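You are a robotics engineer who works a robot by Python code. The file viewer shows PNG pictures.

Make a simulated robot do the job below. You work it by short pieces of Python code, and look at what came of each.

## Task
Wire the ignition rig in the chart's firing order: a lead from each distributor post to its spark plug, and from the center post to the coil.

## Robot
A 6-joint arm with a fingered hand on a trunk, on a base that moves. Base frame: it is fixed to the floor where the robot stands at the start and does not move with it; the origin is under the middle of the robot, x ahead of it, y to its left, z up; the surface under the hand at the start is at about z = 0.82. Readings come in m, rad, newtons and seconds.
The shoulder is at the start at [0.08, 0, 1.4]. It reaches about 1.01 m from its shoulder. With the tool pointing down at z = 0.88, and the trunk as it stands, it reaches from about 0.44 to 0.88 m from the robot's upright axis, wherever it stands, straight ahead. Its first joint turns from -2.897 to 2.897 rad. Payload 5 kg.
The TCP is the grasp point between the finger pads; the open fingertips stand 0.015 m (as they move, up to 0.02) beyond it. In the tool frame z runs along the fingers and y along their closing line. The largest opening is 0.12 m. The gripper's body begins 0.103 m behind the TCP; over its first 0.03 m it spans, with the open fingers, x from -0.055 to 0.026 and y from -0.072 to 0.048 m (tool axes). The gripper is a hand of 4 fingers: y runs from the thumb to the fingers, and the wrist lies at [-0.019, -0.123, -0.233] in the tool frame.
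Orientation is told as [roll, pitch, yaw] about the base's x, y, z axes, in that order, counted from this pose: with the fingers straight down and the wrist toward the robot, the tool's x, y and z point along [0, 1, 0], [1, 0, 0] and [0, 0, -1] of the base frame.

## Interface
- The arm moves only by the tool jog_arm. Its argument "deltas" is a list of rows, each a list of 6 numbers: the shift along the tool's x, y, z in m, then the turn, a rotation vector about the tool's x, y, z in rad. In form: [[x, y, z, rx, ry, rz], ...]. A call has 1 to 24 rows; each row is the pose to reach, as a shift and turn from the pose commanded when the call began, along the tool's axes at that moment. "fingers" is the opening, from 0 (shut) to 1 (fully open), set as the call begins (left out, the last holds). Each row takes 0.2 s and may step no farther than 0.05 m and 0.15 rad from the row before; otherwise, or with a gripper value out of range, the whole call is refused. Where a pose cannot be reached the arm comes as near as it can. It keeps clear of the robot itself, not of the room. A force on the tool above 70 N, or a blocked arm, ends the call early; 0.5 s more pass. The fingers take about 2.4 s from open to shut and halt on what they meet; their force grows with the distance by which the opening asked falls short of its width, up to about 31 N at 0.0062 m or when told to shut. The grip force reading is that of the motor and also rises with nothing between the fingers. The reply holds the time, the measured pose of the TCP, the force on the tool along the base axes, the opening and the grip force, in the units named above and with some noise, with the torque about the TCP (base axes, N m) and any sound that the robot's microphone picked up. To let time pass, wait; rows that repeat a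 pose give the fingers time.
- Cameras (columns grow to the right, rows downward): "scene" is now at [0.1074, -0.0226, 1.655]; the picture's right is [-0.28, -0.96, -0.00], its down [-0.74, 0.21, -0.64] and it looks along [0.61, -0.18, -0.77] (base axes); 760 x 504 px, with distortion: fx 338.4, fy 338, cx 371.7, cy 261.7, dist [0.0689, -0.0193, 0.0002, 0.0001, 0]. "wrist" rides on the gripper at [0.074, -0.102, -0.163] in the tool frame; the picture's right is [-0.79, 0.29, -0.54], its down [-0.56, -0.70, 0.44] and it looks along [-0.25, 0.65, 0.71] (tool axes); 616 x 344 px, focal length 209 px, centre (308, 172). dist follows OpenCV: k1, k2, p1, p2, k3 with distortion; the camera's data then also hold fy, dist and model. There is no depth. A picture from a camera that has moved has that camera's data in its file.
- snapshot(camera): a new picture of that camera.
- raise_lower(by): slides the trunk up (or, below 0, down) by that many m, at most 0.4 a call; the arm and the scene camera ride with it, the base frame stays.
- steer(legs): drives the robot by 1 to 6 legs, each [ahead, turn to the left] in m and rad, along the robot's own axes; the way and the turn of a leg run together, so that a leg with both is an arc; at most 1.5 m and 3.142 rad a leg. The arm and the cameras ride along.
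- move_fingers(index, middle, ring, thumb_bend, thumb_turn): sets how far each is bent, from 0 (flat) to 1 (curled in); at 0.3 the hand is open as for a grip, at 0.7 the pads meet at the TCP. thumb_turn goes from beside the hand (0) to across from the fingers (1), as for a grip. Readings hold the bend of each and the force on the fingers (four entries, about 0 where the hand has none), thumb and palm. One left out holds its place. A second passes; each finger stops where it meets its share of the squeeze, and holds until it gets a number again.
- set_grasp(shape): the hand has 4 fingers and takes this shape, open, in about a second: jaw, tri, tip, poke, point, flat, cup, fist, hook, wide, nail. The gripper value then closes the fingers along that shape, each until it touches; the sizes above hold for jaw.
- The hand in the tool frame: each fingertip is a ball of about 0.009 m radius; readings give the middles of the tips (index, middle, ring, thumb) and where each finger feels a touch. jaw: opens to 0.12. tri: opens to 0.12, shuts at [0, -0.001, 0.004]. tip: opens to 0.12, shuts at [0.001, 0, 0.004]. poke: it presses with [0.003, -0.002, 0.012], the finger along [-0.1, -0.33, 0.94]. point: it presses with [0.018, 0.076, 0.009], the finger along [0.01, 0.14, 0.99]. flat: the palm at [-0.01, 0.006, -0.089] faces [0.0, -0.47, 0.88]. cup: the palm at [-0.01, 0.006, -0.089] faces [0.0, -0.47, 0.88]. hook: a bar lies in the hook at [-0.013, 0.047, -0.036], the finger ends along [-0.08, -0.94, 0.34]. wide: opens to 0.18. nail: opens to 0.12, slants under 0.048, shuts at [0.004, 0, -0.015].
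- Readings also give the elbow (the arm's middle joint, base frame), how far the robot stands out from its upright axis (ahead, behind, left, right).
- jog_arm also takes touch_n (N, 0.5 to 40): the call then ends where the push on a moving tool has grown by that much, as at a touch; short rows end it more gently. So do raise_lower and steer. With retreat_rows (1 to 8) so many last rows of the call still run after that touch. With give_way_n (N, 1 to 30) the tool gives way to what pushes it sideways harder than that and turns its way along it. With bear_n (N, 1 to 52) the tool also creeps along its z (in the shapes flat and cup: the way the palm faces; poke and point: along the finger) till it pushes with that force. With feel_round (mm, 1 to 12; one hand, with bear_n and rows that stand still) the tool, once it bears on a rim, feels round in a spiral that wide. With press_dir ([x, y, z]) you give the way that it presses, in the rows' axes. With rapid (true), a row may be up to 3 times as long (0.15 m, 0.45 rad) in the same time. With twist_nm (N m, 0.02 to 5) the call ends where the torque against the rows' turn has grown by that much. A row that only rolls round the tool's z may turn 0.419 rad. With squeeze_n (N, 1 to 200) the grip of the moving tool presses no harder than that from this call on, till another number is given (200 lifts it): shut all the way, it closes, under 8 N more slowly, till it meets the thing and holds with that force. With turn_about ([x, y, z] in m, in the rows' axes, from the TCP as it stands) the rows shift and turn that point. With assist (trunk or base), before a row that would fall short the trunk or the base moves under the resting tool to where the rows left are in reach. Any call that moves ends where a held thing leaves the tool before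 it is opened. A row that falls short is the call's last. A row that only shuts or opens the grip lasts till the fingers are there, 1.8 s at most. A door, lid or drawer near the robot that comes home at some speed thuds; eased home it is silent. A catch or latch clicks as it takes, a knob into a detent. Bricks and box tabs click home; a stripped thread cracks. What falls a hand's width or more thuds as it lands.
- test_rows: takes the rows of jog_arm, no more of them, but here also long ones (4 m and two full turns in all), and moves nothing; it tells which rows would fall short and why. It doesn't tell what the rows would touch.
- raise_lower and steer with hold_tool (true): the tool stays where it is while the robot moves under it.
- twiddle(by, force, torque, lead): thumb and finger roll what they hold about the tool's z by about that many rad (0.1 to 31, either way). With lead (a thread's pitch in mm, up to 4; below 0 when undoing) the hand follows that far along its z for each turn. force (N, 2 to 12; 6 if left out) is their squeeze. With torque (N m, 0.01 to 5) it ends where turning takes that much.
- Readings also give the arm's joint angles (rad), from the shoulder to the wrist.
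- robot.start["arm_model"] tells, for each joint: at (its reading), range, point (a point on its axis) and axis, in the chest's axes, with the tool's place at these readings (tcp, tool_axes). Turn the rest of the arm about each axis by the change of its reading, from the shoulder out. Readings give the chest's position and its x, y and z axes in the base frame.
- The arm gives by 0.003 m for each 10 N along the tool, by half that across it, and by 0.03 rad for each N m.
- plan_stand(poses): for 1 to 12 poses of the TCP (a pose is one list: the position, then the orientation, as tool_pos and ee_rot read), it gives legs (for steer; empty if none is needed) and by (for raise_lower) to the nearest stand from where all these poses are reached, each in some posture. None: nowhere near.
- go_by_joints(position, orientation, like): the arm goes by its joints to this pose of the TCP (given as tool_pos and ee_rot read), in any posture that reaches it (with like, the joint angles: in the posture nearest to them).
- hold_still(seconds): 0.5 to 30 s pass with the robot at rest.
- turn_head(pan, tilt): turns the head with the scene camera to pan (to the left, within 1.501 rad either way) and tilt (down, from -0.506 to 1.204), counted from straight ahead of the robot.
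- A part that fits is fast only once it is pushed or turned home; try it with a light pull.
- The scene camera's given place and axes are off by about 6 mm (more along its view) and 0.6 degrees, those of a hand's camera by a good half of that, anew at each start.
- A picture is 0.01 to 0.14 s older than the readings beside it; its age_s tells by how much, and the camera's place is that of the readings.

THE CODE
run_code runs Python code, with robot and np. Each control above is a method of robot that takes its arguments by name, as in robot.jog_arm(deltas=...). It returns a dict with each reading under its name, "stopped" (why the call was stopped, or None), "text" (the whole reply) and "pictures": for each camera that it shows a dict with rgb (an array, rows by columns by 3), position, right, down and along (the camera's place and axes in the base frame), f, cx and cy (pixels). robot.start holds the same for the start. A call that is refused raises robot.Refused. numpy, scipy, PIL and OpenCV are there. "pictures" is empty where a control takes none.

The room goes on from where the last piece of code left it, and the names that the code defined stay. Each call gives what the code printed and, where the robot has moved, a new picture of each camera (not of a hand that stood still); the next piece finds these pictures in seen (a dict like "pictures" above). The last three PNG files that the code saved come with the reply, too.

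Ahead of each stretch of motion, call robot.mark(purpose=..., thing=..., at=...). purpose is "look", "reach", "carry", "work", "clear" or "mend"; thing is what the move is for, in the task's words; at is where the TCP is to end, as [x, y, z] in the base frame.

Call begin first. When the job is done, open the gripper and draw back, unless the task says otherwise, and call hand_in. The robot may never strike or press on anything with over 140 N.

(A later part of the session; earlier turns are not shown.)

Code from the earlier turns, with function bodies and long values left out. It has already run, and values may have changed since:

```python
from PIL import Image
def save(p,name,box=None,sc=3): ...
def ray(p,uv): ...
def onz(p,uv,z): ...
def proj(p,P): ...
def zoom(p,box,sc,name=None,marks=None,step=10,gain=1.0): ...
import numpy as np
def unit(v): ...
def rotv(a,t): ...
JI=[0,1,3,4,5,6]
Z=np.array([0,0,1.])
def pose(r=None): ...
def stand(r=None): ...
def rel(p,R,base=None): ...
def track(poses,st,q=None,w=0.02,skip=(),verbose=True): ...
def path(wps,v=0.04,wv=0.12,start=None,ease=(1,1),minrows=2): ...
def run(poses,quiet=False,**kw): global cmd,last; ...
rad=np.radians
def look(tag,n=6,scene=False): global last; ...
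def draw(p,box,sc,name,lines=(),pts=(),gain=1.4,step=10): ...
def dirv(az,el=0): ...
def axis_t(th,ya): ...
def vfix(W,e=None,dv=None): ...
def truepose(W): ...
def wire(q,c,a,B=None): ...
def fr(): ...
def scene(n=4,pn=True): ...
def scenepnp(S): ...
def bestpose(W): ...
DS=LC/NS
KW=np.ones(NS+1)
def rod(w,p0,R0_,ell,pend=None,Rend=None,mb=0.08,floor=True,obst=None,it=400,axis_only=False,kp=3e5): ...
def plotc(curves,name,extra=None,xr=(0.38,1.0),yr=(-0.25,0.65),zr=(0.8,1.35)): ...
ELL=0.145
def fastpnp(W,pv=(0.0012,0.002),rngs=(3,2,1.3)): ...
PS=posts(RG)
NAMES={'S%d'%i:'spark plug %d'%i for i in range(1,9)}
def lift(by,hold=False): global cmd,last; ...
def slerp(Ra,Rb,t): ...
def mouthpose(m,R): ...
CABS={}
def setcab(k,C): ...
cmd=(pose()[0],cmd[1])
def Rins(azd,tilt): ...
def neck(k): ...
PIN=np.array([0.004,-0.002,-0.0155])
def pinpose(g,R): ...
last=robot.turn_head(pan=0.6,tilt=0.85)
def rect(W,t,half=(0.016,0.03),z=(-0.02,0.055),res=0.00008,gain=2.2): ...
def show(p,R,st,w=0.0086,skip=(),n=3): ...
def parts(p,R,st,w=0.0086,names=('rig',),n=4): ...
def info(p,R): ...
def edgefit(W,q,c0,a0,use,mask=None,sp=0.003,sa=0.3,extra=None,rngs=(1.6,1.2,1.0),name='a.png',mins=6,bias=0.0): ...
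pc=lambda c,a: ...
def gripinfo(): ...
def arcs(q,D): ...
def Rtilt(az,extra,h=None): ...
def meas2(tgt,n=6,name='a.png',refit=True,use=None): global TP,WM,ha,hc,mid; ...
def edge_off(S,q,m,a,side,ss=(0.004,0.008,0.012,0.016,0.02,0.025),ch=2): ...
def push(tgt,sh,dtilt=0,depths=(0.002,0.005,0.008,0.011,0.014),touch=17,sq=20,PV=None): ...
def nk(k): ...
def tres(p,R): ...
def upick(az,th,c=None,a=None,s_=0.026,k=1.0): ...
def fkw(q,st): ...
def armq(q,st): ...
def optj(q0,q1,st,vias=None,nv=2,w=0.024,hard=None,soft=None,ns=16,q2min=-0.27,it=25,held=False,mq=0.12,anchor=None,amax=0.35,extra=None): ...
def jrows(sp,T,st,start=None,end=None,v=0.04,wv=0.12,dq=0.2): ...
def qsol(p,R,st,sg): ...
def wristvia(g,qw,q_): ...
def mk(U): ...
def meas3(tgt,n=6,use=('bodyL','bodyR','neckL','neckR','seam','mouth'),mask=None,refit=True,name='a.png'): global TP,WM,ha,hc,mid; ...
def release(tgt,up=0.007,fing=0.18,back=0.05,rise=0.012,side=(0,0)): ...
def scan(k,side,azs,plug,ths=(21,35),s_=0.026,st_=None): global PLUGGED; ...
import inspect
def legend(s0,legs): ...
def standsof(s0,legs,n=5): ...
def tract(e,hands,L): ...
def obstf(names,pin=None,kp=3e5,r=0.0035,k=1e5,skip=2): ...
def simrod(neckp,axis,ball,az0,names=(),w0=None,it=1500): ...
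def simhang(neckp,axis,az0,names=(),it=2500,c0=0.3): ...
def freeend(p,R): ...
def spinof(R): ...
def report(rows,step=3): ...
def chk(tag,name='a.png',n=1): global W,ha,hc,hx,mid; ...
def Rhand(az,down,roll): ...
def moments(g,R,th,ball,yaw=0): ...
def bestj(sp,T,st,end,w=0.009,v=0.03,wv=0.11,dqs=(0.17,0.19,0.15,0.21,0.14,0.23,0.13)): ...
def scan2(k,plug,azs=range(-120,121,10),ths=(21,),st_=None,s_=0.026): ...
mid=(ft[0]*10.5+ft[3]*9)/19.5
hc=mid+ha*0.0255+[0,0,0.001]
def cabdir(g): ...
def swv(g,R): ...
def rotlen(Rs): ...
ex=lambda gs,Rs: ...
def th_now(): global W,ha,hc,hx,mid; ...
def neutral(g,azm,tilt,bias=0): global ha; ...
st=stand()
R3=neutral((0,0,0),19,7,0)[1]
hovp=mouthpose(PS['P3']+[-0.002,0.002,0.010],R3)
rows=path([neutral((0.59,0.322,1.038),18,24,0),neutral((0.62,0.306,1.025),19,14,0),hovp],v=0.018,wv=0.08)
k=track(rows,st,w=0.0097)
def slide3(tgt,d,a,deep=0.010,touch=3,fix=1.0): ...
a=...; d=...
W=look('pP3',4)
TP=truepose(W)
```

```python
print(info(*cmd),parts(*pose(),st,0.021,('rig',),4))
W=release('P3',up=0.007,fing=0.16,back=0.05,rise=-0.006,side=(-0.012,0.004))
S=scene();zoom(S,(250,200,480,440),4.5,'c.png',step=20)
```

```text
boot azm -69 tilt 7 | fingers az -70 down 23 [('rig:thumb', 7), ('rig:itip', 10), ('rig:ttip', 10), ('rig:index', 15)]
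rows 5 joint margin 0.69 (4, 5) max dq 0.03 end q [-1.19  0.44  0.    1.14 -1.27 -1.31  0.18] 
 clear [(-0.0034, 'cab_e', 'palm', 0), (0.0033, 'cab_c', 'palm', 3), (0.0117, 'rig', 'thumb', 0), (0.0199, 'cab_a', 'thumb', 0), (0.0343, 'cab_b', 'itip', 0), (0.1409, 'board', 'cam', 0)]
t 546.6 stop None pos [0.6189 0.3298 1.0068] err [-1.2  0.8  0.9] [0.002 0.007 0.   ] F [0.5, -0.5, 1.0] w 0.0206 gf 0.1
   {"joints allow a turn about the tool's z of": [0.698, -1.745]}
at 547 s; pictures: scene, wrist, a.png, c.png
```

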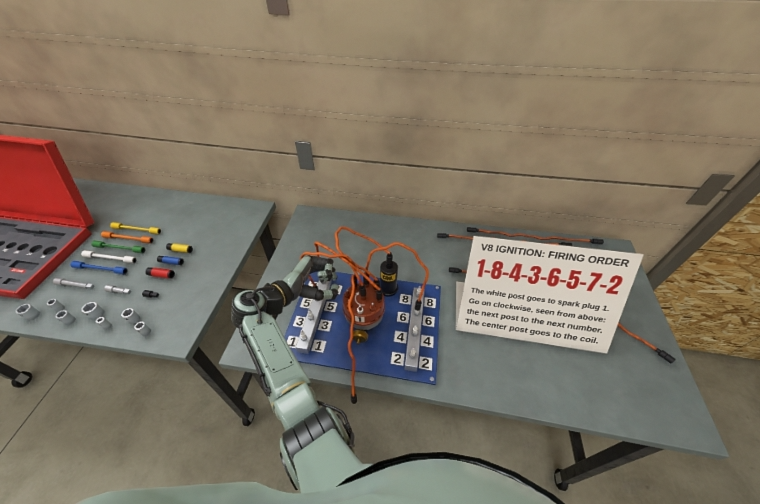

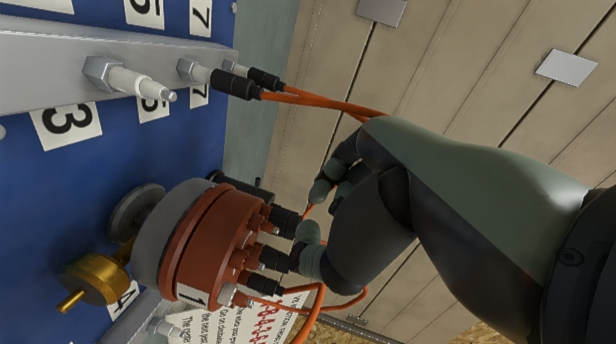

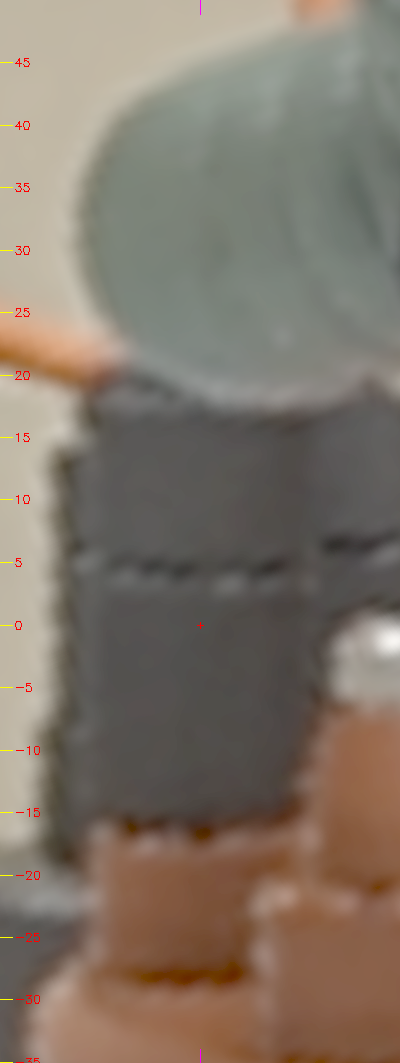

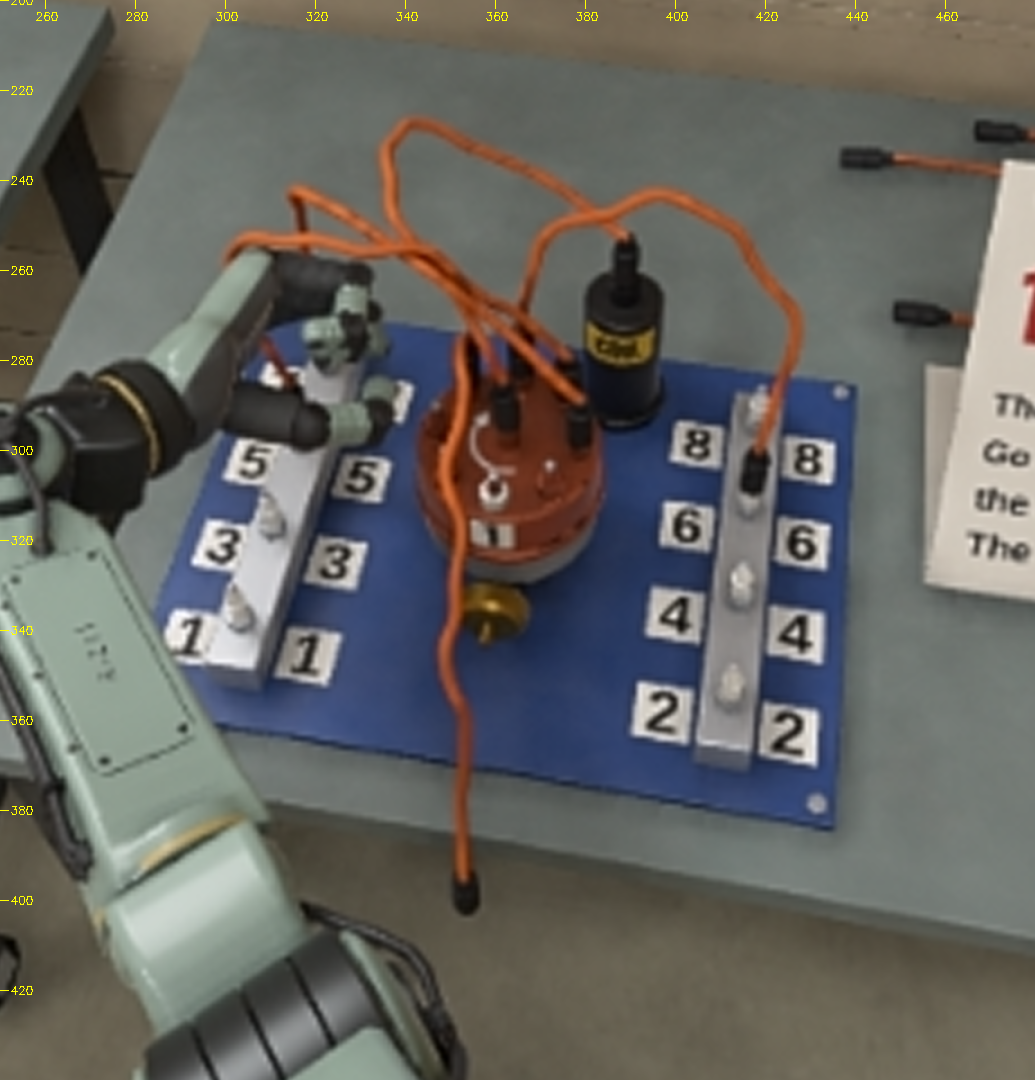

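```python
print(scenepnp(S));qs=vfix(S);zoom(S,(335,370,375,415),20,'a.png',gain=1.8)
for z in(0.76,0.78,0.8,0.82,0.84,0.86): print(z,onz(qs,(353.3,394.5),z))
st=stand()
for z in(0.80,0.83,0.86):
    ball=onz(qs,(353.3,394.5),z);w,P,F,M=simrod(neck('P3'),-Z,ball,185);U=proj(qs,P);print(z,np.round(F,2),np.round(U[::3],0).tolist())
for zt in(st[3],1.555):
  for az in(-55,-45,-35,-25):
    R_=Rins(az,25);p=np.array([0.39,0.26,0.80])-R_@PIN;print(az,end='');show(p,R_,(st[0],st[1],st[2],zt),w=0.03)
```

```text
(333, 0.13385641753847646)
0.76 [0.4072 0.2572 0.76  ]
0.78 [0.4005 0.2548 0.78  ]
0.8 [0.3938 0.2524 0.8   ]
0.82 [0.3872 0.2499 0.82  ]
0.84 [0.3805 0.2475 0.84  ]
0.86 [0.3738 0.2451 0.86  ]
0.8 [0.11 0.02 0.2 ] [[353.0, 275.0], [351.0, 280.0], [351.0, 310.0], [351.0, 339.0], [352.0, 364.0], [353.0, 387.0]]
0.83 [-0.04 -0.01 -0.06] [[353.0, 275.0], [352.0, 277.0], [351.0, 305.0], [351.0, 336.0], [352.0, 363.0], [353.0, 387.0]]
0.86 [-0.15 -0.03 -0.2 ] [[353.0, 275.0], [352.0, 274.0], [351.0, 300.0], [351.0, 332.0], [352.0, 361.0], [353.0, 387.0]]
-55   [0.401 0.248 0.797] [-1.45 -0.12  1.25 -1.36 -1.17  0.62] m0.15 | [-1.45 -0.12  1.25  1.78  1.17 -2.53] m0.15 [(-0.0218, 'table', 'index'), (0.0152, 'board', 'index'), (0.0708, 'rig', 'index')]
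-45   [0.403 0.25  0.797] [-1.41 -0.21  1.33 -1.44 -0.98  0.59] m0.06 | [-1.41 -0.21  1.33  1.7   0.98 -2.55] m0.06 [(-0.0153, 'table', 'index'), (0.0217, 'board', 'index'), (0.0773, 'rig', 'index')]
-35   [0.404 0.253 0.797] [-1.32 -0.28  1.39 -1.55 -0.75  0.59] m-0.01 | [-1.32 -0.28  1.39  1.59  0.75 -2.55] m-0.01 [(-0.0088, 'table', 'index'), (0.0282, 'board', 'index'), (0.0835, 'rig', 'index')]
-25   [0.405 0.255 0.797] [-1.18 -0.34  1.43 -1.76 -0.47  0.66] m-0.07 | [-1.18 -0.34  1.43  1.38  0.47 -2.48] m-0.07 [(-0.0018, 'table', 'index'), (0.0352, 'board', 'index'), (0.0903, 'rig', 'index')]
-55   [0.401 0.248 0.797] [-1.45 -0.02  0.95 -1.45 -1.14  0.84] m0.25 | [-1.45 -0.02  0.95  1.69  1.14 -2.3 ] m0.25 [(-0.0218, 'table', 'index'), (0.0152, 'board', 'index'), (0.0708, 'rig', 'index')]
-45   [0.403 0.25  0.797] [-1.41 -0.11  1.05 -1.57 -0.97  0.82] m0.16 | [-1.41 -0.11  1.05  1.57  0.97 -2.32] m0.16 [(-0.0153, 'table', 'index'), (0.0217, 'board', 'index'), (0.0773, 'rig', 'index')]
-35   [0.404 0.253 0.797] [-1.32 -0.19  1.12 -1.75 -0.76  0.85] m0.08 | [-1.32 -0.19  1.12  1.4   0.76 -2.29] m0.08 [(-0.0088, 'table', 'index'), (0.0282, 'board', 'index'), (0.0835, 'rig', 'index')]
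-25   [0.405 0.255 0.797] [-1.18 -0.25  1.16 -2.07 -0.53  1.01] m0.02 | [-1.18 -0.25  1.16  1.08  0.53 -2.13] m0.02 [(-0.0018, 'table', 'index'), (0.0352, 'board', 'index'), (0.0903, 'rig', 'index')]
at 547 s; pictures: a.png
```

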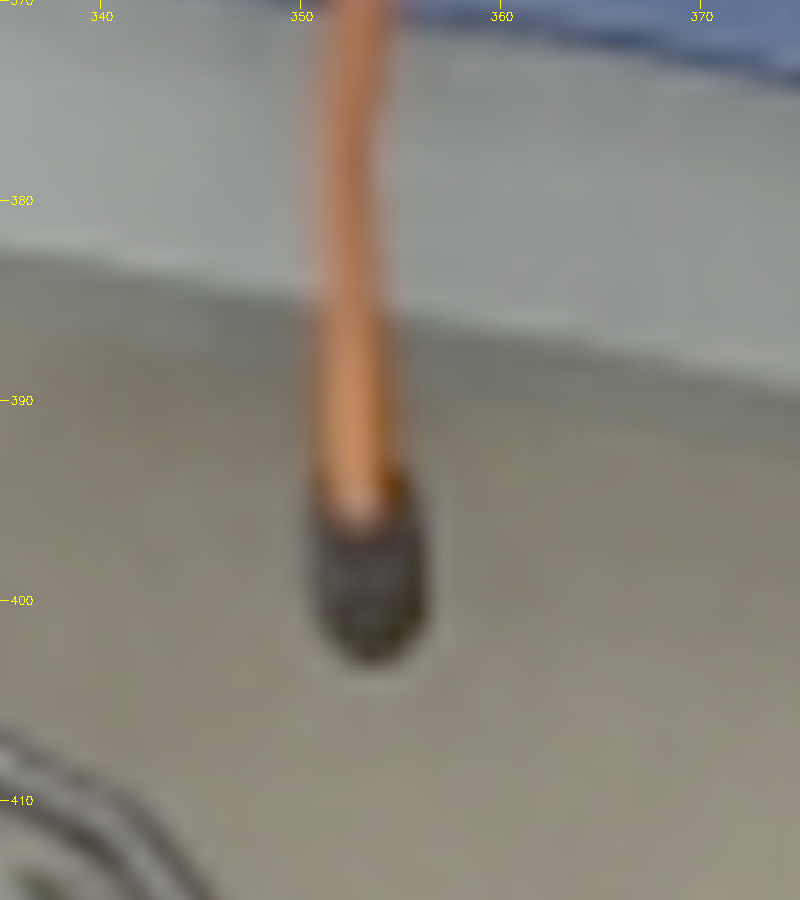

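```python
st=stand();stH=(st[0],st[1],st[2],1.555)
ballD=np.array([0.395,0.252,0.797]);w,P,F,M=simrod(neck('P3'),-Z,ballD,185);Pd=np.array([np.interp(np.linspace(0,16,60),np.arange(17),P[:,j]) for j in range(3)]).T;setcab('d',Pd)
gD=ballD-[0,0,0.0165]
for az,th in((0,20),(8,20),(12,20),(8,24),(12,24)):
    R_=Rins(az,th);print(az,th);show(*pinpose(gD,R_),stH,w=0.03,skip=('cab_d',));show(*pinpose(gD-dirv(rad(az))*0.028+[0,0,0.004],R_),stH,w=0.035)
def ztrunk(): return stand()[3]
RD=Rins(8,22);preD=pinpose(gD-dirv(rad(8))*0.032+[0,0.004,0.006],RD)
q0=qsol(*cmd,stH,-1);q1=qsol(*preD,stH,-1)
V=[qsol(*pinpose(g,R_),stH,-1) for g,R_ in(((0.52,0.38,1.0),Rins(-58,24)),((0.40,0.35,0.89),Rins(-30,22)))];print(np.round([q0]+V+[q1],2))
sp,T=optj(q0,q1,stH,vias=V,w=0.035,hard={'rig':0.022,'table':0.02,'board':0.02,'cab_d':0.022},soft={'cab_c':0.012,'cab_e':0.012},q2min=-0.26,ns=18)
rows,k=bestj(sp,T,stH,preD,w=0.035,v=0.035,wv=0.12) if False else (jrows(sp,T,stH,end=preD,v=0.035,wv=0.12,dq=0.17),None);k=track(rows,stH,q=q0,w=0.035)
print([np.round(p+R@PIN,3).tolist() for p,R in rows[::2]])
```

```text
0 20
   [0.411 0.254 0.779] [-0.59 -0.2   0.97  2.28 -0.68  2.37] m0.07 | [-0.59 -0.2   0.97 -0.86  0.68 -0.78] m0.07 [(0.0096, 'table', 'thumb'), (0.0488, 'board', 'thumb'), (0.1044, 'rig', 'ttip')]
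   [0.383 0.254 0.783] [-0.62 -0.27  1.04  2.32 -0.66  2.34] m0.00 | [-0.62 -0.27  1.04 -0.82  0.66 -0.8 ] m0.00 [(0.0309, 'cab_d', 'ttip'), (0.0376, 'table', 'thumb'), (0.0754, 'board', 'thumb')]
8 20
   [0.41  0.256 0.779] [-0.43 -0.16  0.94  1.95 -0.86  2.53] m0.11 | [-0.43 -0.16  0.94 -1.19  0.86 -0.61] m0.11 [(0.0039, 'table', 'thumb'), (0.0434, 'board', 'thumb'), (0.1016, 'rig', 'ttip')]
   [0.383 0.252 0.783] [-0.41 -0.23  1.01  1.92 -0.87  2.54] m0.04 | [-0.41 -0.23  1.01 -1.22  0.87 -0.6 ] m0.04 [(0.0307, 'cab_d', 'ttip'), (0.0313, 'table', 'thumb'), (0.0692, 'board', 'thumb')]
12 20
   [0.41  0.257 0.779] [-0.37 -0.14  0.91  1.83 -0.94  2.57] m0.13 | [-0.37 -0.14  0.91 -1.31  0.94 -0.57] m0.13 [(0.0011, 'table', 'thumb'), (0.0405, 'board', 'thumb'), (0.1002, 'rig', 'ttip')]
   [0.383 0.251 0.783] [-0.32 -0.21  0.99  1.79 -0.97  2.59] m0.06 | [-0.32 -0.21  0.99 -1.35  0.97 -0.56] m0.06 [(0.0279, 'table', 'thumb'), (0.0306, 'cab_d', 'ttip'), (0.0659, 'board', 'thumb')]
8 24
   [0.41  0.256 0.778] [-0.44 -0.18  1.02  1.84 -0.8   2.69] m0.09 | [-0.44 -0.18  1.02 -1.3   0.8  -0.45] m0.09 [(0.0037, 'table', 'thumb'), (0.043, 'board', 'thumb'), (0.1015, 'rig', 'ttip')]
   [0.383 0.252 0.782] [-0.41 -0.25  1.09  1.82 -0.82  2.7 ] m0.02 | [-0.41 -0.25  1.09 -1.32  0.82 -0.45] m0.02 [(0.0303, 'cab_d', 'curl'), (0.031, 'table', 'thumb'), (0.0689, 'board', 'thumb')]
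12 24
   [0.41  0.257 0.778] [-0.38 -0.16  0.99  1.73 -0.9   2.72] m0.11 | [-0.38 -0.16  0.99 -1.41  0.9  -0.42] m0.11 [(0.0008, 'table', 'thumb'), (0.04, 'board', 'thumb'), (0.1001, 'rig', 'ttip')]
   [0.383 0.251 0.782] [-0.34 -0.23  1.07  1.7  -0.93  2.73] m0.04 | [-0.34 -0.23  1.07 -1.44  0.93 -0.41] m0.04 [(0.0277, 'table', 'thumb'), (0.0303, 'cab_d', 'curl'), (0.0655, 'board', 'thumb')]
[[-1.19  0.48  0.    0.9  -1.32 -1.26  0.38]
 [-1.35  0.23  0.    1.29 -1.24 -1.24  0.21]
 [-1.48 -0.17  0.    1.39 -1.47 -0.84  0.45]
 [-0.43 -0.26  0.    1.07  1.89 -0.83  2.62]]
cost 6.61 in 9s
rows 64 joint margin 0.01 (46, 1) max dq 0.11 end q [-0.43 -0.26  0.    1.07  1.89 -0.83  2.62] 
 clear [(0.014, 'rig', 'itip', 2), (0.0144, 'cab_c', 'palm', 0), (0.0166, 'table', 'index', 18), (0.0294, 'cab_d', 'ttip', 61), (0.0344, 'cab_e', 'curl', 0), (0.0498, 'board', 'index', 16)]
[[0.603, 0.341, 1.001], [0.555, 0.33, 0.969], [0.495, 0.321, 0.935], [0.47, 0.337, 0.931], [0.457, 0.365, 0.936], [0.432, 0.392, 0.929], [0.404, 0.396, 0.895], [0.386, 0.385, 0.863], [0.371, 0.373, 0.837], [0.358, 0.362, 0.815], [0.346, 0.352, 0.797], [0.334, 0.345, 0.781], [0.324, 0.339, 0.769], [0.314, 0.335, 0.759], [0.306, 0.332, 0.751], [0.3, 0.329, 0.746], [0.295, 0.328, 0.741], [0.291, 0.327, 0.739], [0.289, 0.326, 0.737], [0.288, 0.325, 0.737], [0.289, 0.324, 0.737], [0.291, 0.322, 0.739], [0.295, 0.32, 0.741], [0.299, 0.317, 0.743], [0.304, 0.313, 0.746], [0.311, 0.309, 0.75], [0.318, 0.303, 0.755], [0.326, 0.296, 0.76], [0.334, 0.288, 0.766], [0.343, 0.278, 0.772], [0.353, 0.266, 0.779], [0.362, 0.254, 0.785]]
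at 547 s; pictures: none, as the robot has not moved
```

```python
RD=Rins(8,21);preD=pinpose(gD-dirv(rad(8))*0.028+[0,0.006,0.004],RD)
q1=qsol(*preD,stH,1);qa=qsol(*pinpose((0.53,0.375,1.0),Rins(-55,24)),stH,-1)
V=[qa,wristvia(np.array([0.45,0.365,0.93]),[-1.3,0,-0.15],qa),qsol(*pinpose((0.385,0.31,0.84),Rins(4,26)),stH,1)];print(np.round([q0]+V+[q1],2))
sp,T=optj(q0,q1,stH,vias=V,w=0.035,hard={'rig':0.022,'table':0.018,'board':0.02,'cab_d':0.02},soft={'cab_c':0.012,'cab_e':0.012},q2min=-0.25,ns=20)
rows=jrows(sp,T,stH,end=preD,v=0.035,wv=0.12,dq=0.17);k=track(rows,stH,q=q0,w=0.035)
for (p,R),q_ in list(zip(rows,k['qs']))[::2]: print(np.round(p+R@PIN,3),info(p,R).split('|')[1],np.round(q_[JI],2))
```

```text
[[-1.19  0.48  0.    0.9  -1.32 -1.26  0.38]
 [-1.32  0.2   0.    1.32 -1.23 -1.17  0.17]
 [-1.06 -0.28  0.    1.68 -1.3   0.   -0.15]
 [-0.82 -0.32  0.    1.38 -1.24  0.37 -0.21]
 [-0.45 -0.24  0.    1.03 -1.21  0.83 -0.57]]
cost 2.13 in 9s
rows 19 joint margin 0.02 (13, 1) max dq 0.16 end q [-0.45 -0.24  0.    1.03 -1.21  0.83 -0.57] 
 clear [(0.0132, 'cab_c', 'index', 0), (0.0153, 'cab_d', 'thumb', 16), (0.0189, 'table', 'thumb', 13), (0.0222, 'rig', 'index', 7), (0.0357, 'cab_e', 'curl', 0), (0.0414, 'board', 'index', 11)]
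[0.603 0.345 1.002]  fingers az -68 down 22 [-1.21  0.44  0.95 -1.33 -1.24  0.36]
[0.558 0.346 0.981]  fingers az -57 down 19 [-1.26  0.24  1.16 -1.36 -1.13  0.28]
[0.517 0.341 0.962]  fingers az -45 down 18 [-1.28  0.05  1.35 -1.36 -0.95  0.17]
[0.491 0.34  0.938]  fingers az -34 down 18 [-1.25 -0.07  1.44 -1.32 -0.71  0.05]
[0.466 0.345 0.911]  fingers az -21 down 20 [-1.19 -0.16  1.48 -1.26 -0.43 -0.06]
[0.437 0.355 0.883]  fingers az -8 down 23 [-1.1  -0.22  1.45 -1.23 -0.1  -0.13]
[0.404 0.361 0.855]  fingers az 5 down 26 [-0.99 -0.25  1.38 -1.23  0.23 -0.15]
[0.372 0.347 0.823]  fingers az 15 down 27 [-0.82 -0.25  1.25 -1.25  0.56 -0.21]
[0.366 0.287 0.795]  fingers az 12 down 24 [-0.57 -0.24  1.1  -1.23  0.77 -0.44]
[0.367 0.254 0.785]  fingers az 8 down 21 [-0.45 -0.24  1.03 -1.21  0.83 -0.57]
at 547 s; pictures: none, as the robot has not moved
```

```python
robot.mark(purpose="reach",thing="free boot of the lead for plug 3",at=list(map(float,pinpose(gD,RD)[0])))
lift(float(1.555-st[3]),hold=True);st=stand();print(st,np.round((pose()[0]-cmd[0])*1000,1))
i_=max(i for i,(p,R) in enumerate(rows) if (p+R@PIN)[1]>0.31)
tr=robot.test_rows(deltas=[rel(p,R,cmd) for p,R in rows]);print(tr['text'][:300])
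run(rows[:i_+1],fingers=0.3);W=look('hangD',4);S=scene();save(W,'a.png',sc=2);zoom(S,(300,340,400,440),9,'b.png',gain=1.5)
```

```text
t 548.0 stop None pos [0.6178 0.3282 1.0066] err [-2.3 -0.8  0.7] [ 0.002  0.007 -0.002] F [-0.5, -0.7, -0.5] w 0.0206 gf 0.0
(-0.0362, 0.1404, np.float64(-0.4333226947883699), 1.5513) [-2.3 -0.8  0.7]
every row is in reach
fingertips at the last pose, as now bent (base frame): [[0.361, 0.274, 0.785], [0.333, 0.246, 0.816], [0.332, 0.243, 0.838], [0.365, 0.235, 0.787]]
t 552.2 stop None pos [0.3768 0.3226 0.8034] err [-3.5 -1.7 -0.2] [0.007 0.003 0.007] F [0.1, 0.5, 0.1] w 0.0361 gf 0.0
   {"joints allow a turn about the tool's z of": [0.873, -1.047]}
at 552 s; pictures: scene, wrist, a.png, b.png
```

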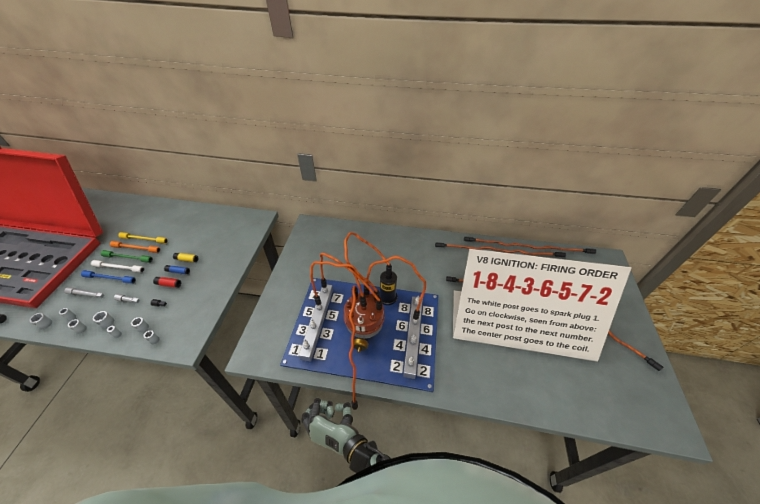

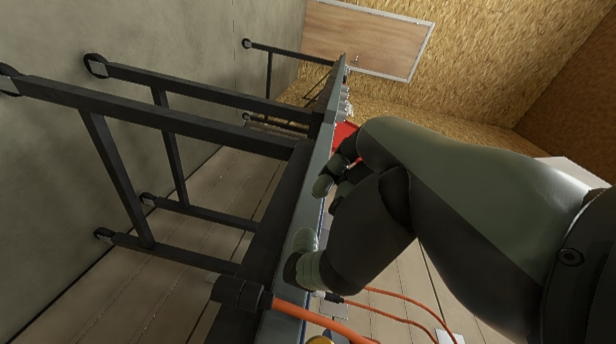

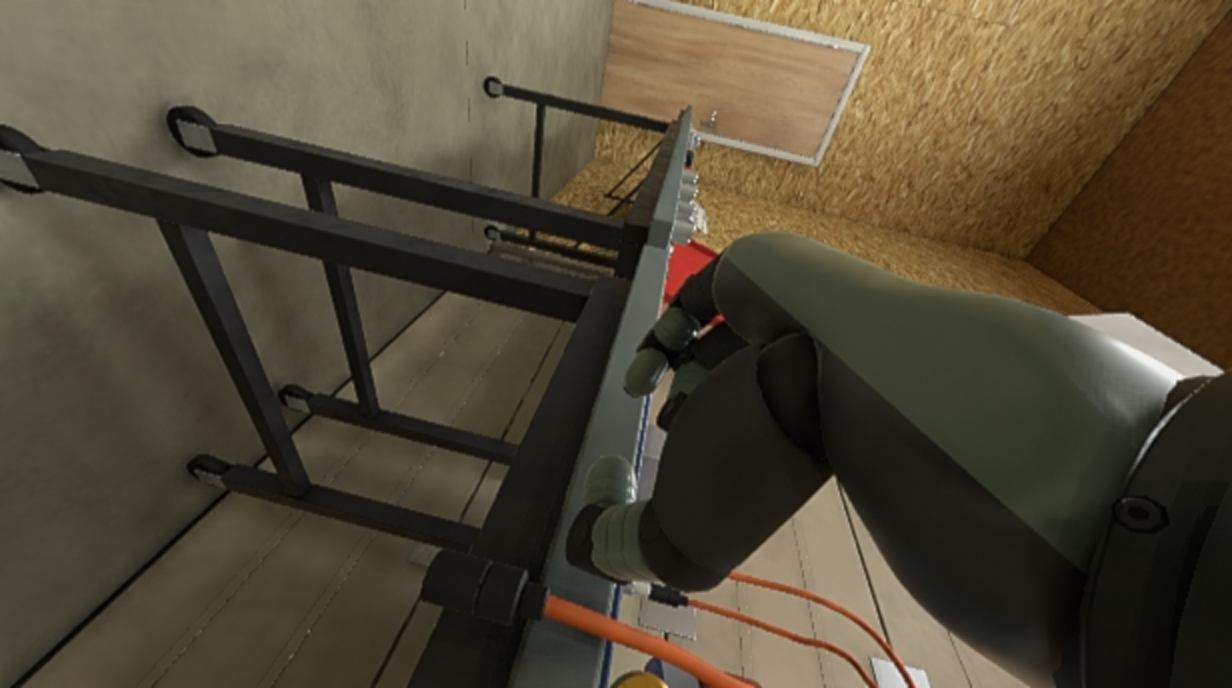

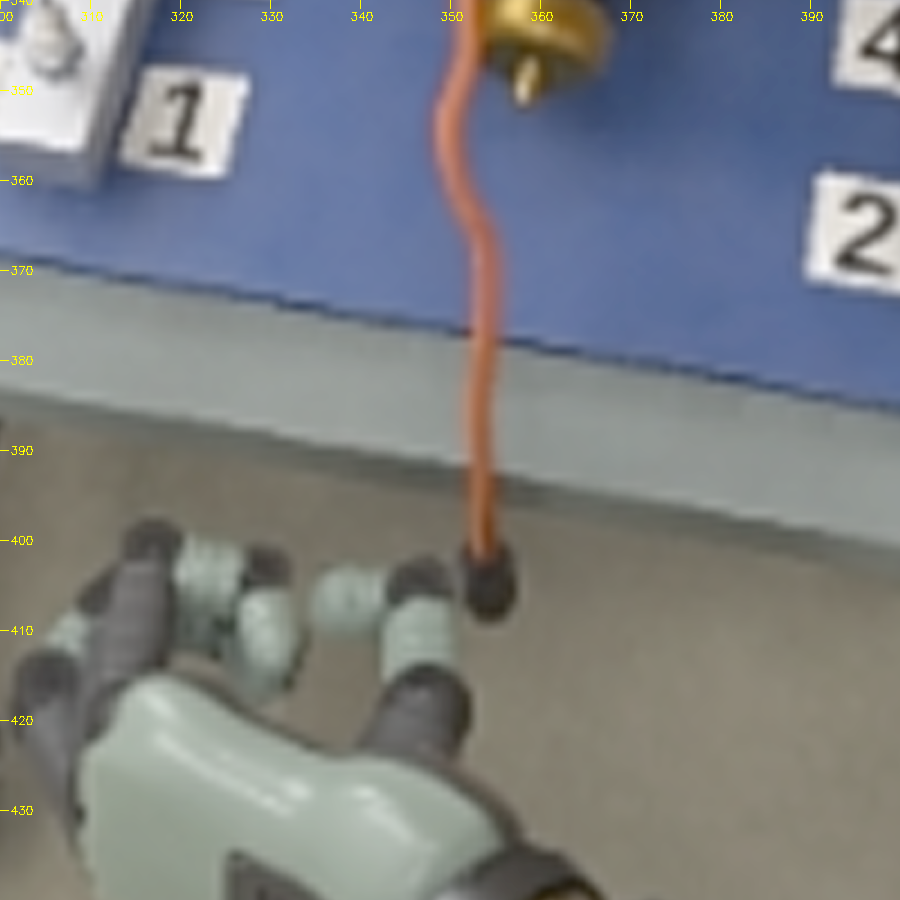

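```python
scenepnp(S); qs=vfix(S); TP,n=bestpose(W); q=vfix(W); print(n,np.round((TP[0]-cmd[0])*1000,1))
def tri2(obs):
    A=np.zeros((3,3));b=np.zeros(3)
    for q_,uv in obs:
        r=unit(ray(q_,uv)[0]);M=np.eye(3)-np.outer(r,r);A+=M;b+=M@q_['position']
    P=np.linalg.solve(A,b);return P,[np.round(proj(q_,P)-uv,1) for q_,uv in obs]
ball,e=tri2([(q,(272,302)),(qs,(353.7,401.5))]);mo,e2=tri2([(q,(215,290)),(qs,(354.5,406))]);print(ball,e,mo,e2,np.linalg.norm(ball-mo))
hc_,ha_=edgefit(W,q,mo,unit(mo-ball),('bodyL','bodyR','neckL','neckR','seam','mouth'),rngs=(3,2,1.2),sp=0.003,name=None)
draw(W,(200,265,300,325),11,'a.png',lines=[(L,(0,255,0)) for L in wire(q,mo,unit(mo-ball))]+[(L,(255,0,255)) for L in wire(q,hc_,ha_)],gain=2.5)
```

```text
0 [-3.2 -0.7  0.7]
[0.3949 0.2538 0.7926] [array([ 0.2, -0.8]), array([ 0.2, -0. ])] [0.3966 0.253  0.7493] [array([ 0.8, -1.9]), array([ 0.4, -0.1])] 0.04332313132855831
mouth [397.  254.  748.4] axis [-0.056 -0.025 -0.998] sd [1.2 0.5 0.4] [0.4 2.3] {'bodyL': (8, 0.18), 'bodyR': (5, 0.12), 'neckL': (2, 0.06), 'neckR': (2, 0.15), 'seam': (10, 0.38), 'mouth': (10, -0.07)}
at 552 s; pictures: a.png
```

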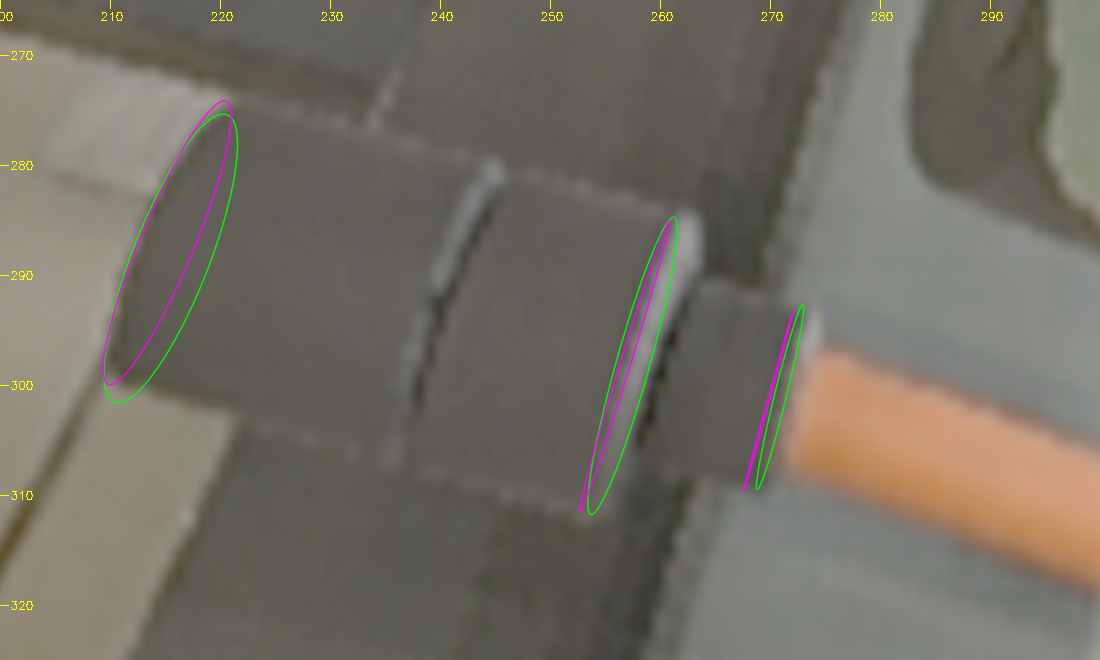

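```python
gD=np.array([0.3953,0.2537,0.7755]);RD=Rins(7,22);off=np.array([-0.001,0,0.0005])
PCo=np.array([0.0035,-0.001,-0.0145])
def atp(g,R): return (np.array(g)-off-R@PCo,R)
f_=dirv(rad(7));rows=path([atp(gD-f_*0.03+[0,0.025,0.008],slerp(cmd[1],RD,0.6)),atp(gD-f_*0.024+[0,0,0.002],RD)],v=0.02);k=track(rows,st,w=0.036)
print(robot.test_rows(deltas=[rel(p,R,cmd) for p,R in rows])['text'][:60])
run(rows);W=look('hangD2',4);TP,n=bestpose(W);q=vfix(W);print(n,np.round((TP[0]-cmd[0])*1000,1))
c_,a_=edgefit(W,q,gD-[0,0,0.026],-Z,('bodyL','bodyR','neckL','neckR','seam','mouth'),mask=lambda U:(U[:,1]>226)&(U[:,0]>290)|(U[:,0]>330),rngs=(3,2,1.2),sp=0.002,sa=0.05,name='a.png')
print('boot at pinch height in tool',np.round(TP[1].T@(c_-a_*0.026-TP[0])*1000,1),last['fingertips'])
```

```text
rows 6 joint margin 0.02 (2, 1) max dq 0.07 end q [-0.43 -0.23  0.    1.03 -1.22  0.82 -0.55] 
 clear [(0.0149, 'cab_d', 'thumb', 0), (0.0276, 'table', 'thumb', 5), (0.0663, 'board', 'thumb', 0), (0.1188, 'rig', 'thumb', 0), (0.2944, 'cab_a', 'curl', 0), (0.2952, 'table2', 'index', 0)]
every row is in reach
fingertips at the last pose, as now be
t 553.7 stop None pos [0.383  0.2528 0.7773] err [-4.  -0.8  2.5] [0.002 0.003 0.002] F [0.2, 1.2, 0.3] w 0.0361 gf 0.1
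   {"joints allow a turn about the tool's z of": [0.524, -0.349]}
0 [-2.9 -0.3  2.7]
mouth [396.6 254.2 750.1] axis [ 0.024  0.02  -1.   ] sd [1.1 0.8 0.2] [0.4 1.7] {'bodyL': (4, 0.25), 'bodyR': (4, 0.13), 'neckL': (4, -0.0), 'seam': (6, 0.19), 'mouth': (11, -0.0)}
boot at pinch height in tool [-3.1 -1.1 11.6] [[0.0032, 0.0266, -0.0149], [-0.0126, -0.0046, -0.0556], [-0.0332, -0.008, -0.0647], [0.0031, -0.0273, -0.017]]
at 554 s; pictures: scene, wrist, a.png
```

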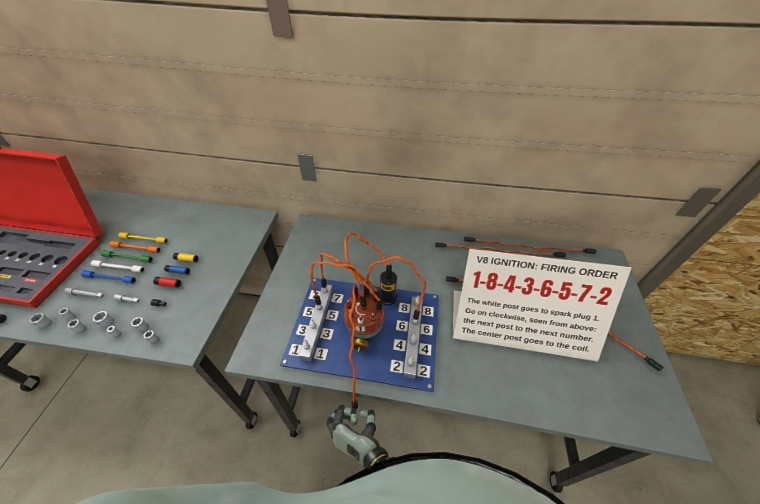

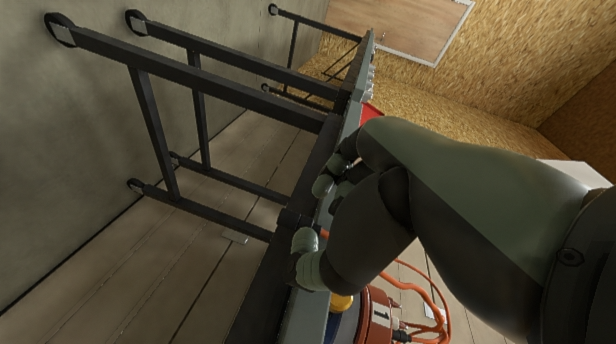

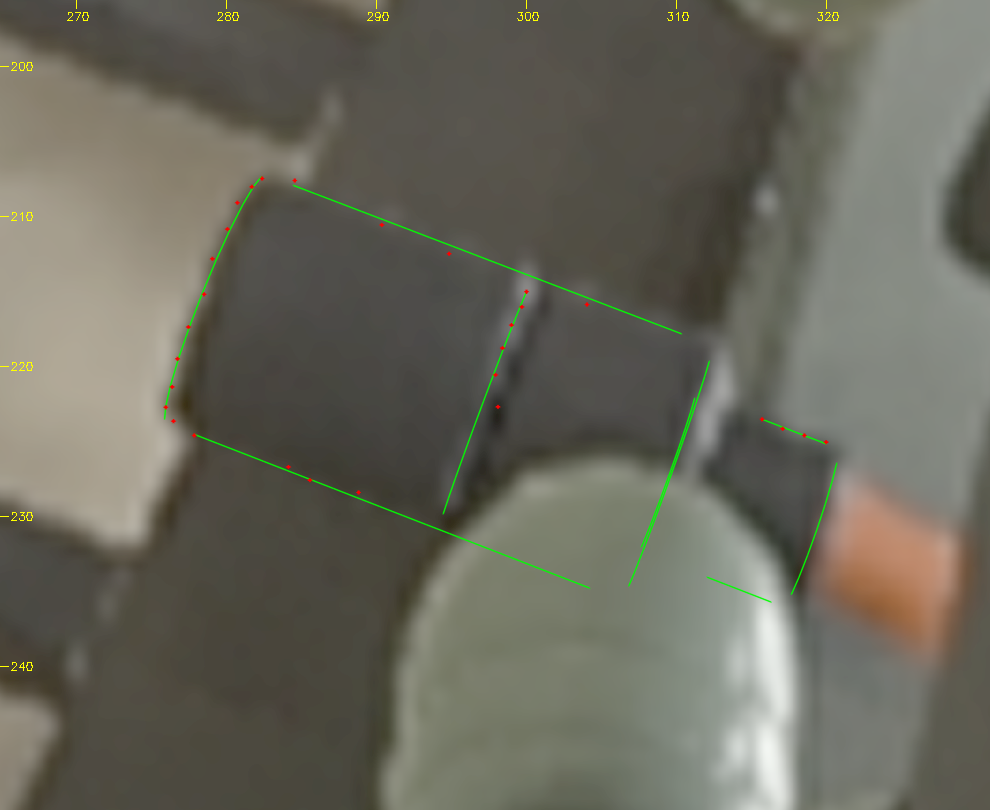

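```python
bt=TP[1].T@(c_-a_*0.026-TP[0]);dl=bt-np.array([0.0038,-0.0012,-0.0148]);E_=(cmd[0]+cmd[1]@dl,cmd[1]);print(parts(*E_,st,0.028,('table',),3))
run(path([E_],v=0.012),fingers=0.22,touch_n=3);W=look('hangD3',4);TP,n=bestpose(W);q=vfix(W)
c_,a_=edgefit(W,q,c_,a_,('bodyL','bodyR','neckL','neckR','seam','mouth'),mask=lambda U:(U[:,1]>221)&(U[:,0]>292)|(U[:,0]>330),rngs=(3,2,1.2),sp=0.0015,sa=0.05,name='a.png')
print('boot at pinch height in tool',np.round(TP[1].T@(c_-a_*0.026-TP[0])*1000,1),last['fingertips'])
```

```text
[('table:ttip', 1), ('table:thumb', 1), ('table:itip', 7)]
t 555.3 stop None pos [0.4094 0.2558 0.7727] err [-4.4 -1.2  1.3] [0.    0.005 0.003] F [-0.7, 0.2, 0.7] w 0.0269 gf 0.0
   {"joints allow a turn about the tool's z of": [0.524, -1.047]}
mouth [396.2 254.5 749.4] axis [ 0.002  0.021 -1.   ] sd [0.7 0.6 0.2] [0.4 1.4] {'bodyL': (15, 0.1), 'bodyR': (9, 0.14), 'neckL': (3, 0.09), 'seam': (10, 0.33), 'mouth': (10, -0.15)}
boot at pinch height in tool [  3.2  -1.1 -14.2] [[0.0041, 0.0224, -0.0143], [-0.0126, -0.0046, -0.0556], [-0.0331, -0.0083, -0.0659], [0.0026, -0.0239, -0.0173]]
at 555 s; pictures: scene, wrist, a.png
```

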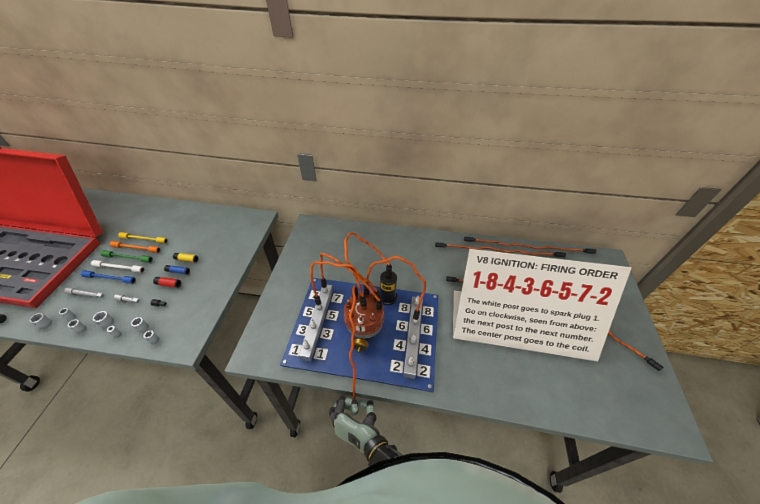

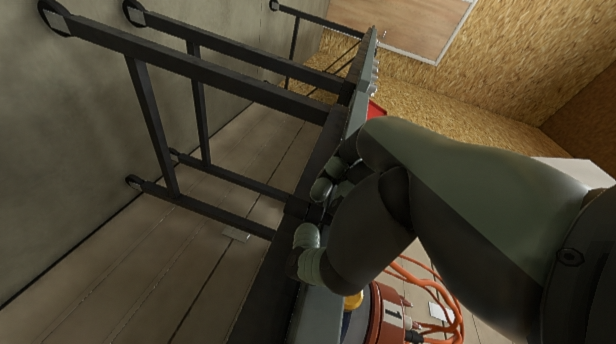

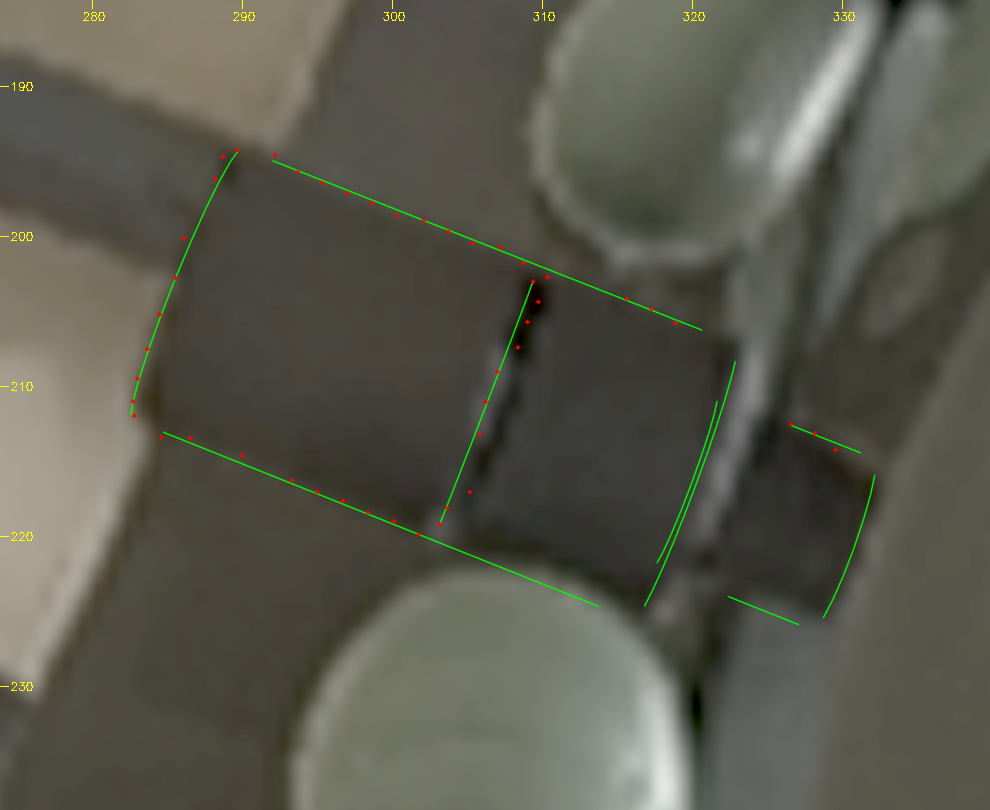

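```python
def archsim(n0,a0,g,R,h,w0=None,names=(),az0=185):
    "cable clamped in a seated boot (neck n0) and in the held boot; returns the swivel moment (+ raises theta)"
    z_=-unit(a0);d=dirv(rad(az0));y_=unit(np.cross(z_,d));Rb=np.array([np.cross(y_,z_),y_,z_]).T
    if w0 is None: w0=np.zeros((len(KW),3));w0[:6,1]=0.3;w0[6:,1]=0.1
    a=R@h;Re=np.c_[a,a,a]
    w,P,Rs=rod(w0,np.array(n0),Rb,ELL,pend=np.array(g)+a*0.026,Rend=Re,axis_only=True,floor=False,obst=obstf(names),it=500,mb=0)
    M=-Rs[-1]@(w[-1]*KW[-1])/DS
    return w,P,-(M@R[:,1]),np.linalg.norm(M)
h_=axis_t(rad(22),0);w=None;cur=[]
for g,az,dn,ro in(((0.395,0.254,0.776),7,22,0),((0.378,0.27,0.83),3,22,0),((0.39,0.31,0.89),-3,22,0),((0.43,0.35,0.95),-10,22,0),((0.49,0.385,0.975),-15,22,0),((0.54,0.405,0.965),-18,22,0),((0.5754,0.4215,0.941),-18,22,0)):
    R=Rhand(az,dn,ro);w,P,ms,M=archsim(neck('P3'),-Z,g,R,h_,w,('cab_a','cab_c','cab_e'));cur.append((P,(255,0,0)))
    w2,P2,ms2,M2=archsim(neck('P3'),-Z,g,Rhand(az,dn-15,ro),h_,w,('cab_a','cab_c','cab_e'))
    print(g,az,'swivel %.1f |M| %.1f apex'%(ms,M),np.round(P[P[:,2].argmax()],3),'| pitched up 15: %.1f'%ms2);show(*pinpose(g,R),st,w=0.009,skip=('cab_d',),n=2)
plotc(cur+[(C,(255,150,0)) for k_,C in CABS.items() if k_!='d'],'a.png')
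```

```text
(0.395, 0.254, 0.776) 7 swivel -7.4 |M| 7.4 apex [0.587 0.287 1.052] | pitched up 15: -13.0
   [0.411 0.258 0.774] [-0.45 -0.18  0.98  1.93 -0.81  2.59] m0.09 | [-0.45 -0.18  0.98 -1.21  0.81 -0.55] m0.09 [(0.0058, 'table', 'thumb'), (0.0465, 'board', 'thumb')]
(0.378, 0.27, 0.83) 3 swivel -6.4 |M| 6.4 apex [0.569 0.289 1.068] | pitched up 15: -11.5
   [0.394 0.273 0.828] [-0.64 -0.35  1.32  1.99 -0.55  2.73] m-0.08 | [-0.64 -0.35  1.32 -1.16  0.55 -0.41] m-0.08 [(0.0272, 'table', 'thumb'), (0.0622, 'board', 'thumb')]
(0.39, 0.31, 0.89) -3 swivel -3.6 |M| 3.6 apex [0.535 0.302 1.098] | pitched up 15: -8.0
   [0.406 0.311 0.888] [-0.97 -0.39  1.56  2.38 -0.13  2.54] m-0.12 | [-0.97 -0.39  1.56 -0.76  0.13 -0.6 ] m-0.12 [(0.0645, 'table', 'index'), (0.078, 'board', 'index')]
(0.43, 0.35, 0.95) -10 swivel -0.8 |M| 0.8 apex [0.543 0.321 1.139] | pitched up 15: -4.6
   [0.446 0.349 0.948] [-1.15 -0.31  1.7  -0.98 -0.23 -0.3 ] m-0.04 | [-1.15 -0.31  1.7   2.16  0.23  2.84] m-0.04 [(0.0833, 'rig', 'index'), (0.1153, 'board', 'index')]
(0.49, 0.385, 0.975) -15 swivel 3.1 |M| 3.2 apex [0.552 0.35  1.163] | pitched up 15: -0.9
   [0.506 0.383 0.973] [-1.16 -0.14  1.64 -0.9  -0.38 -0.37] m0.13 | [-1.16 -0.14  1.64  2.24  0.38  2.77] m0.13 [(0.0627, 'rig', 'index'), (0.1391, 'board', 'index')]
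(0.54, 0.405, 0.965) -18 swivel 4.1 |M| 5.0 apex [0.6   0.352 1.162] | pitched up 15: 2.4
   [0.556 0.402 0.963] [-1.14  0.    1.46 -1.02 -0.39 -0.24] m0.27 | [-1.14  0.    1.46  2.13  0.39  2.9 ] m0.11 [(0.0565, 'rig', 'itip'), (0.0907, 'cab_c', 'index')]
(0.5754, 0.4215, 0.941) -18 swivel 3.7 |M| 5.7 apex [0.612 0.37  1.152] | pitched up 15: 2.8
   [0.591 0.418 0.939] [-1.12  0.12  1.25 -1.22 -0.32 -0.03] m0.39 | [-1.12  0.12  1.25  1.92  0.32  3.11] m-0.11 [(0.028, 'rig', 'itip'), (0.0546, 'cab_c', 'itip')]
at 555 s; pictures: a.png
```

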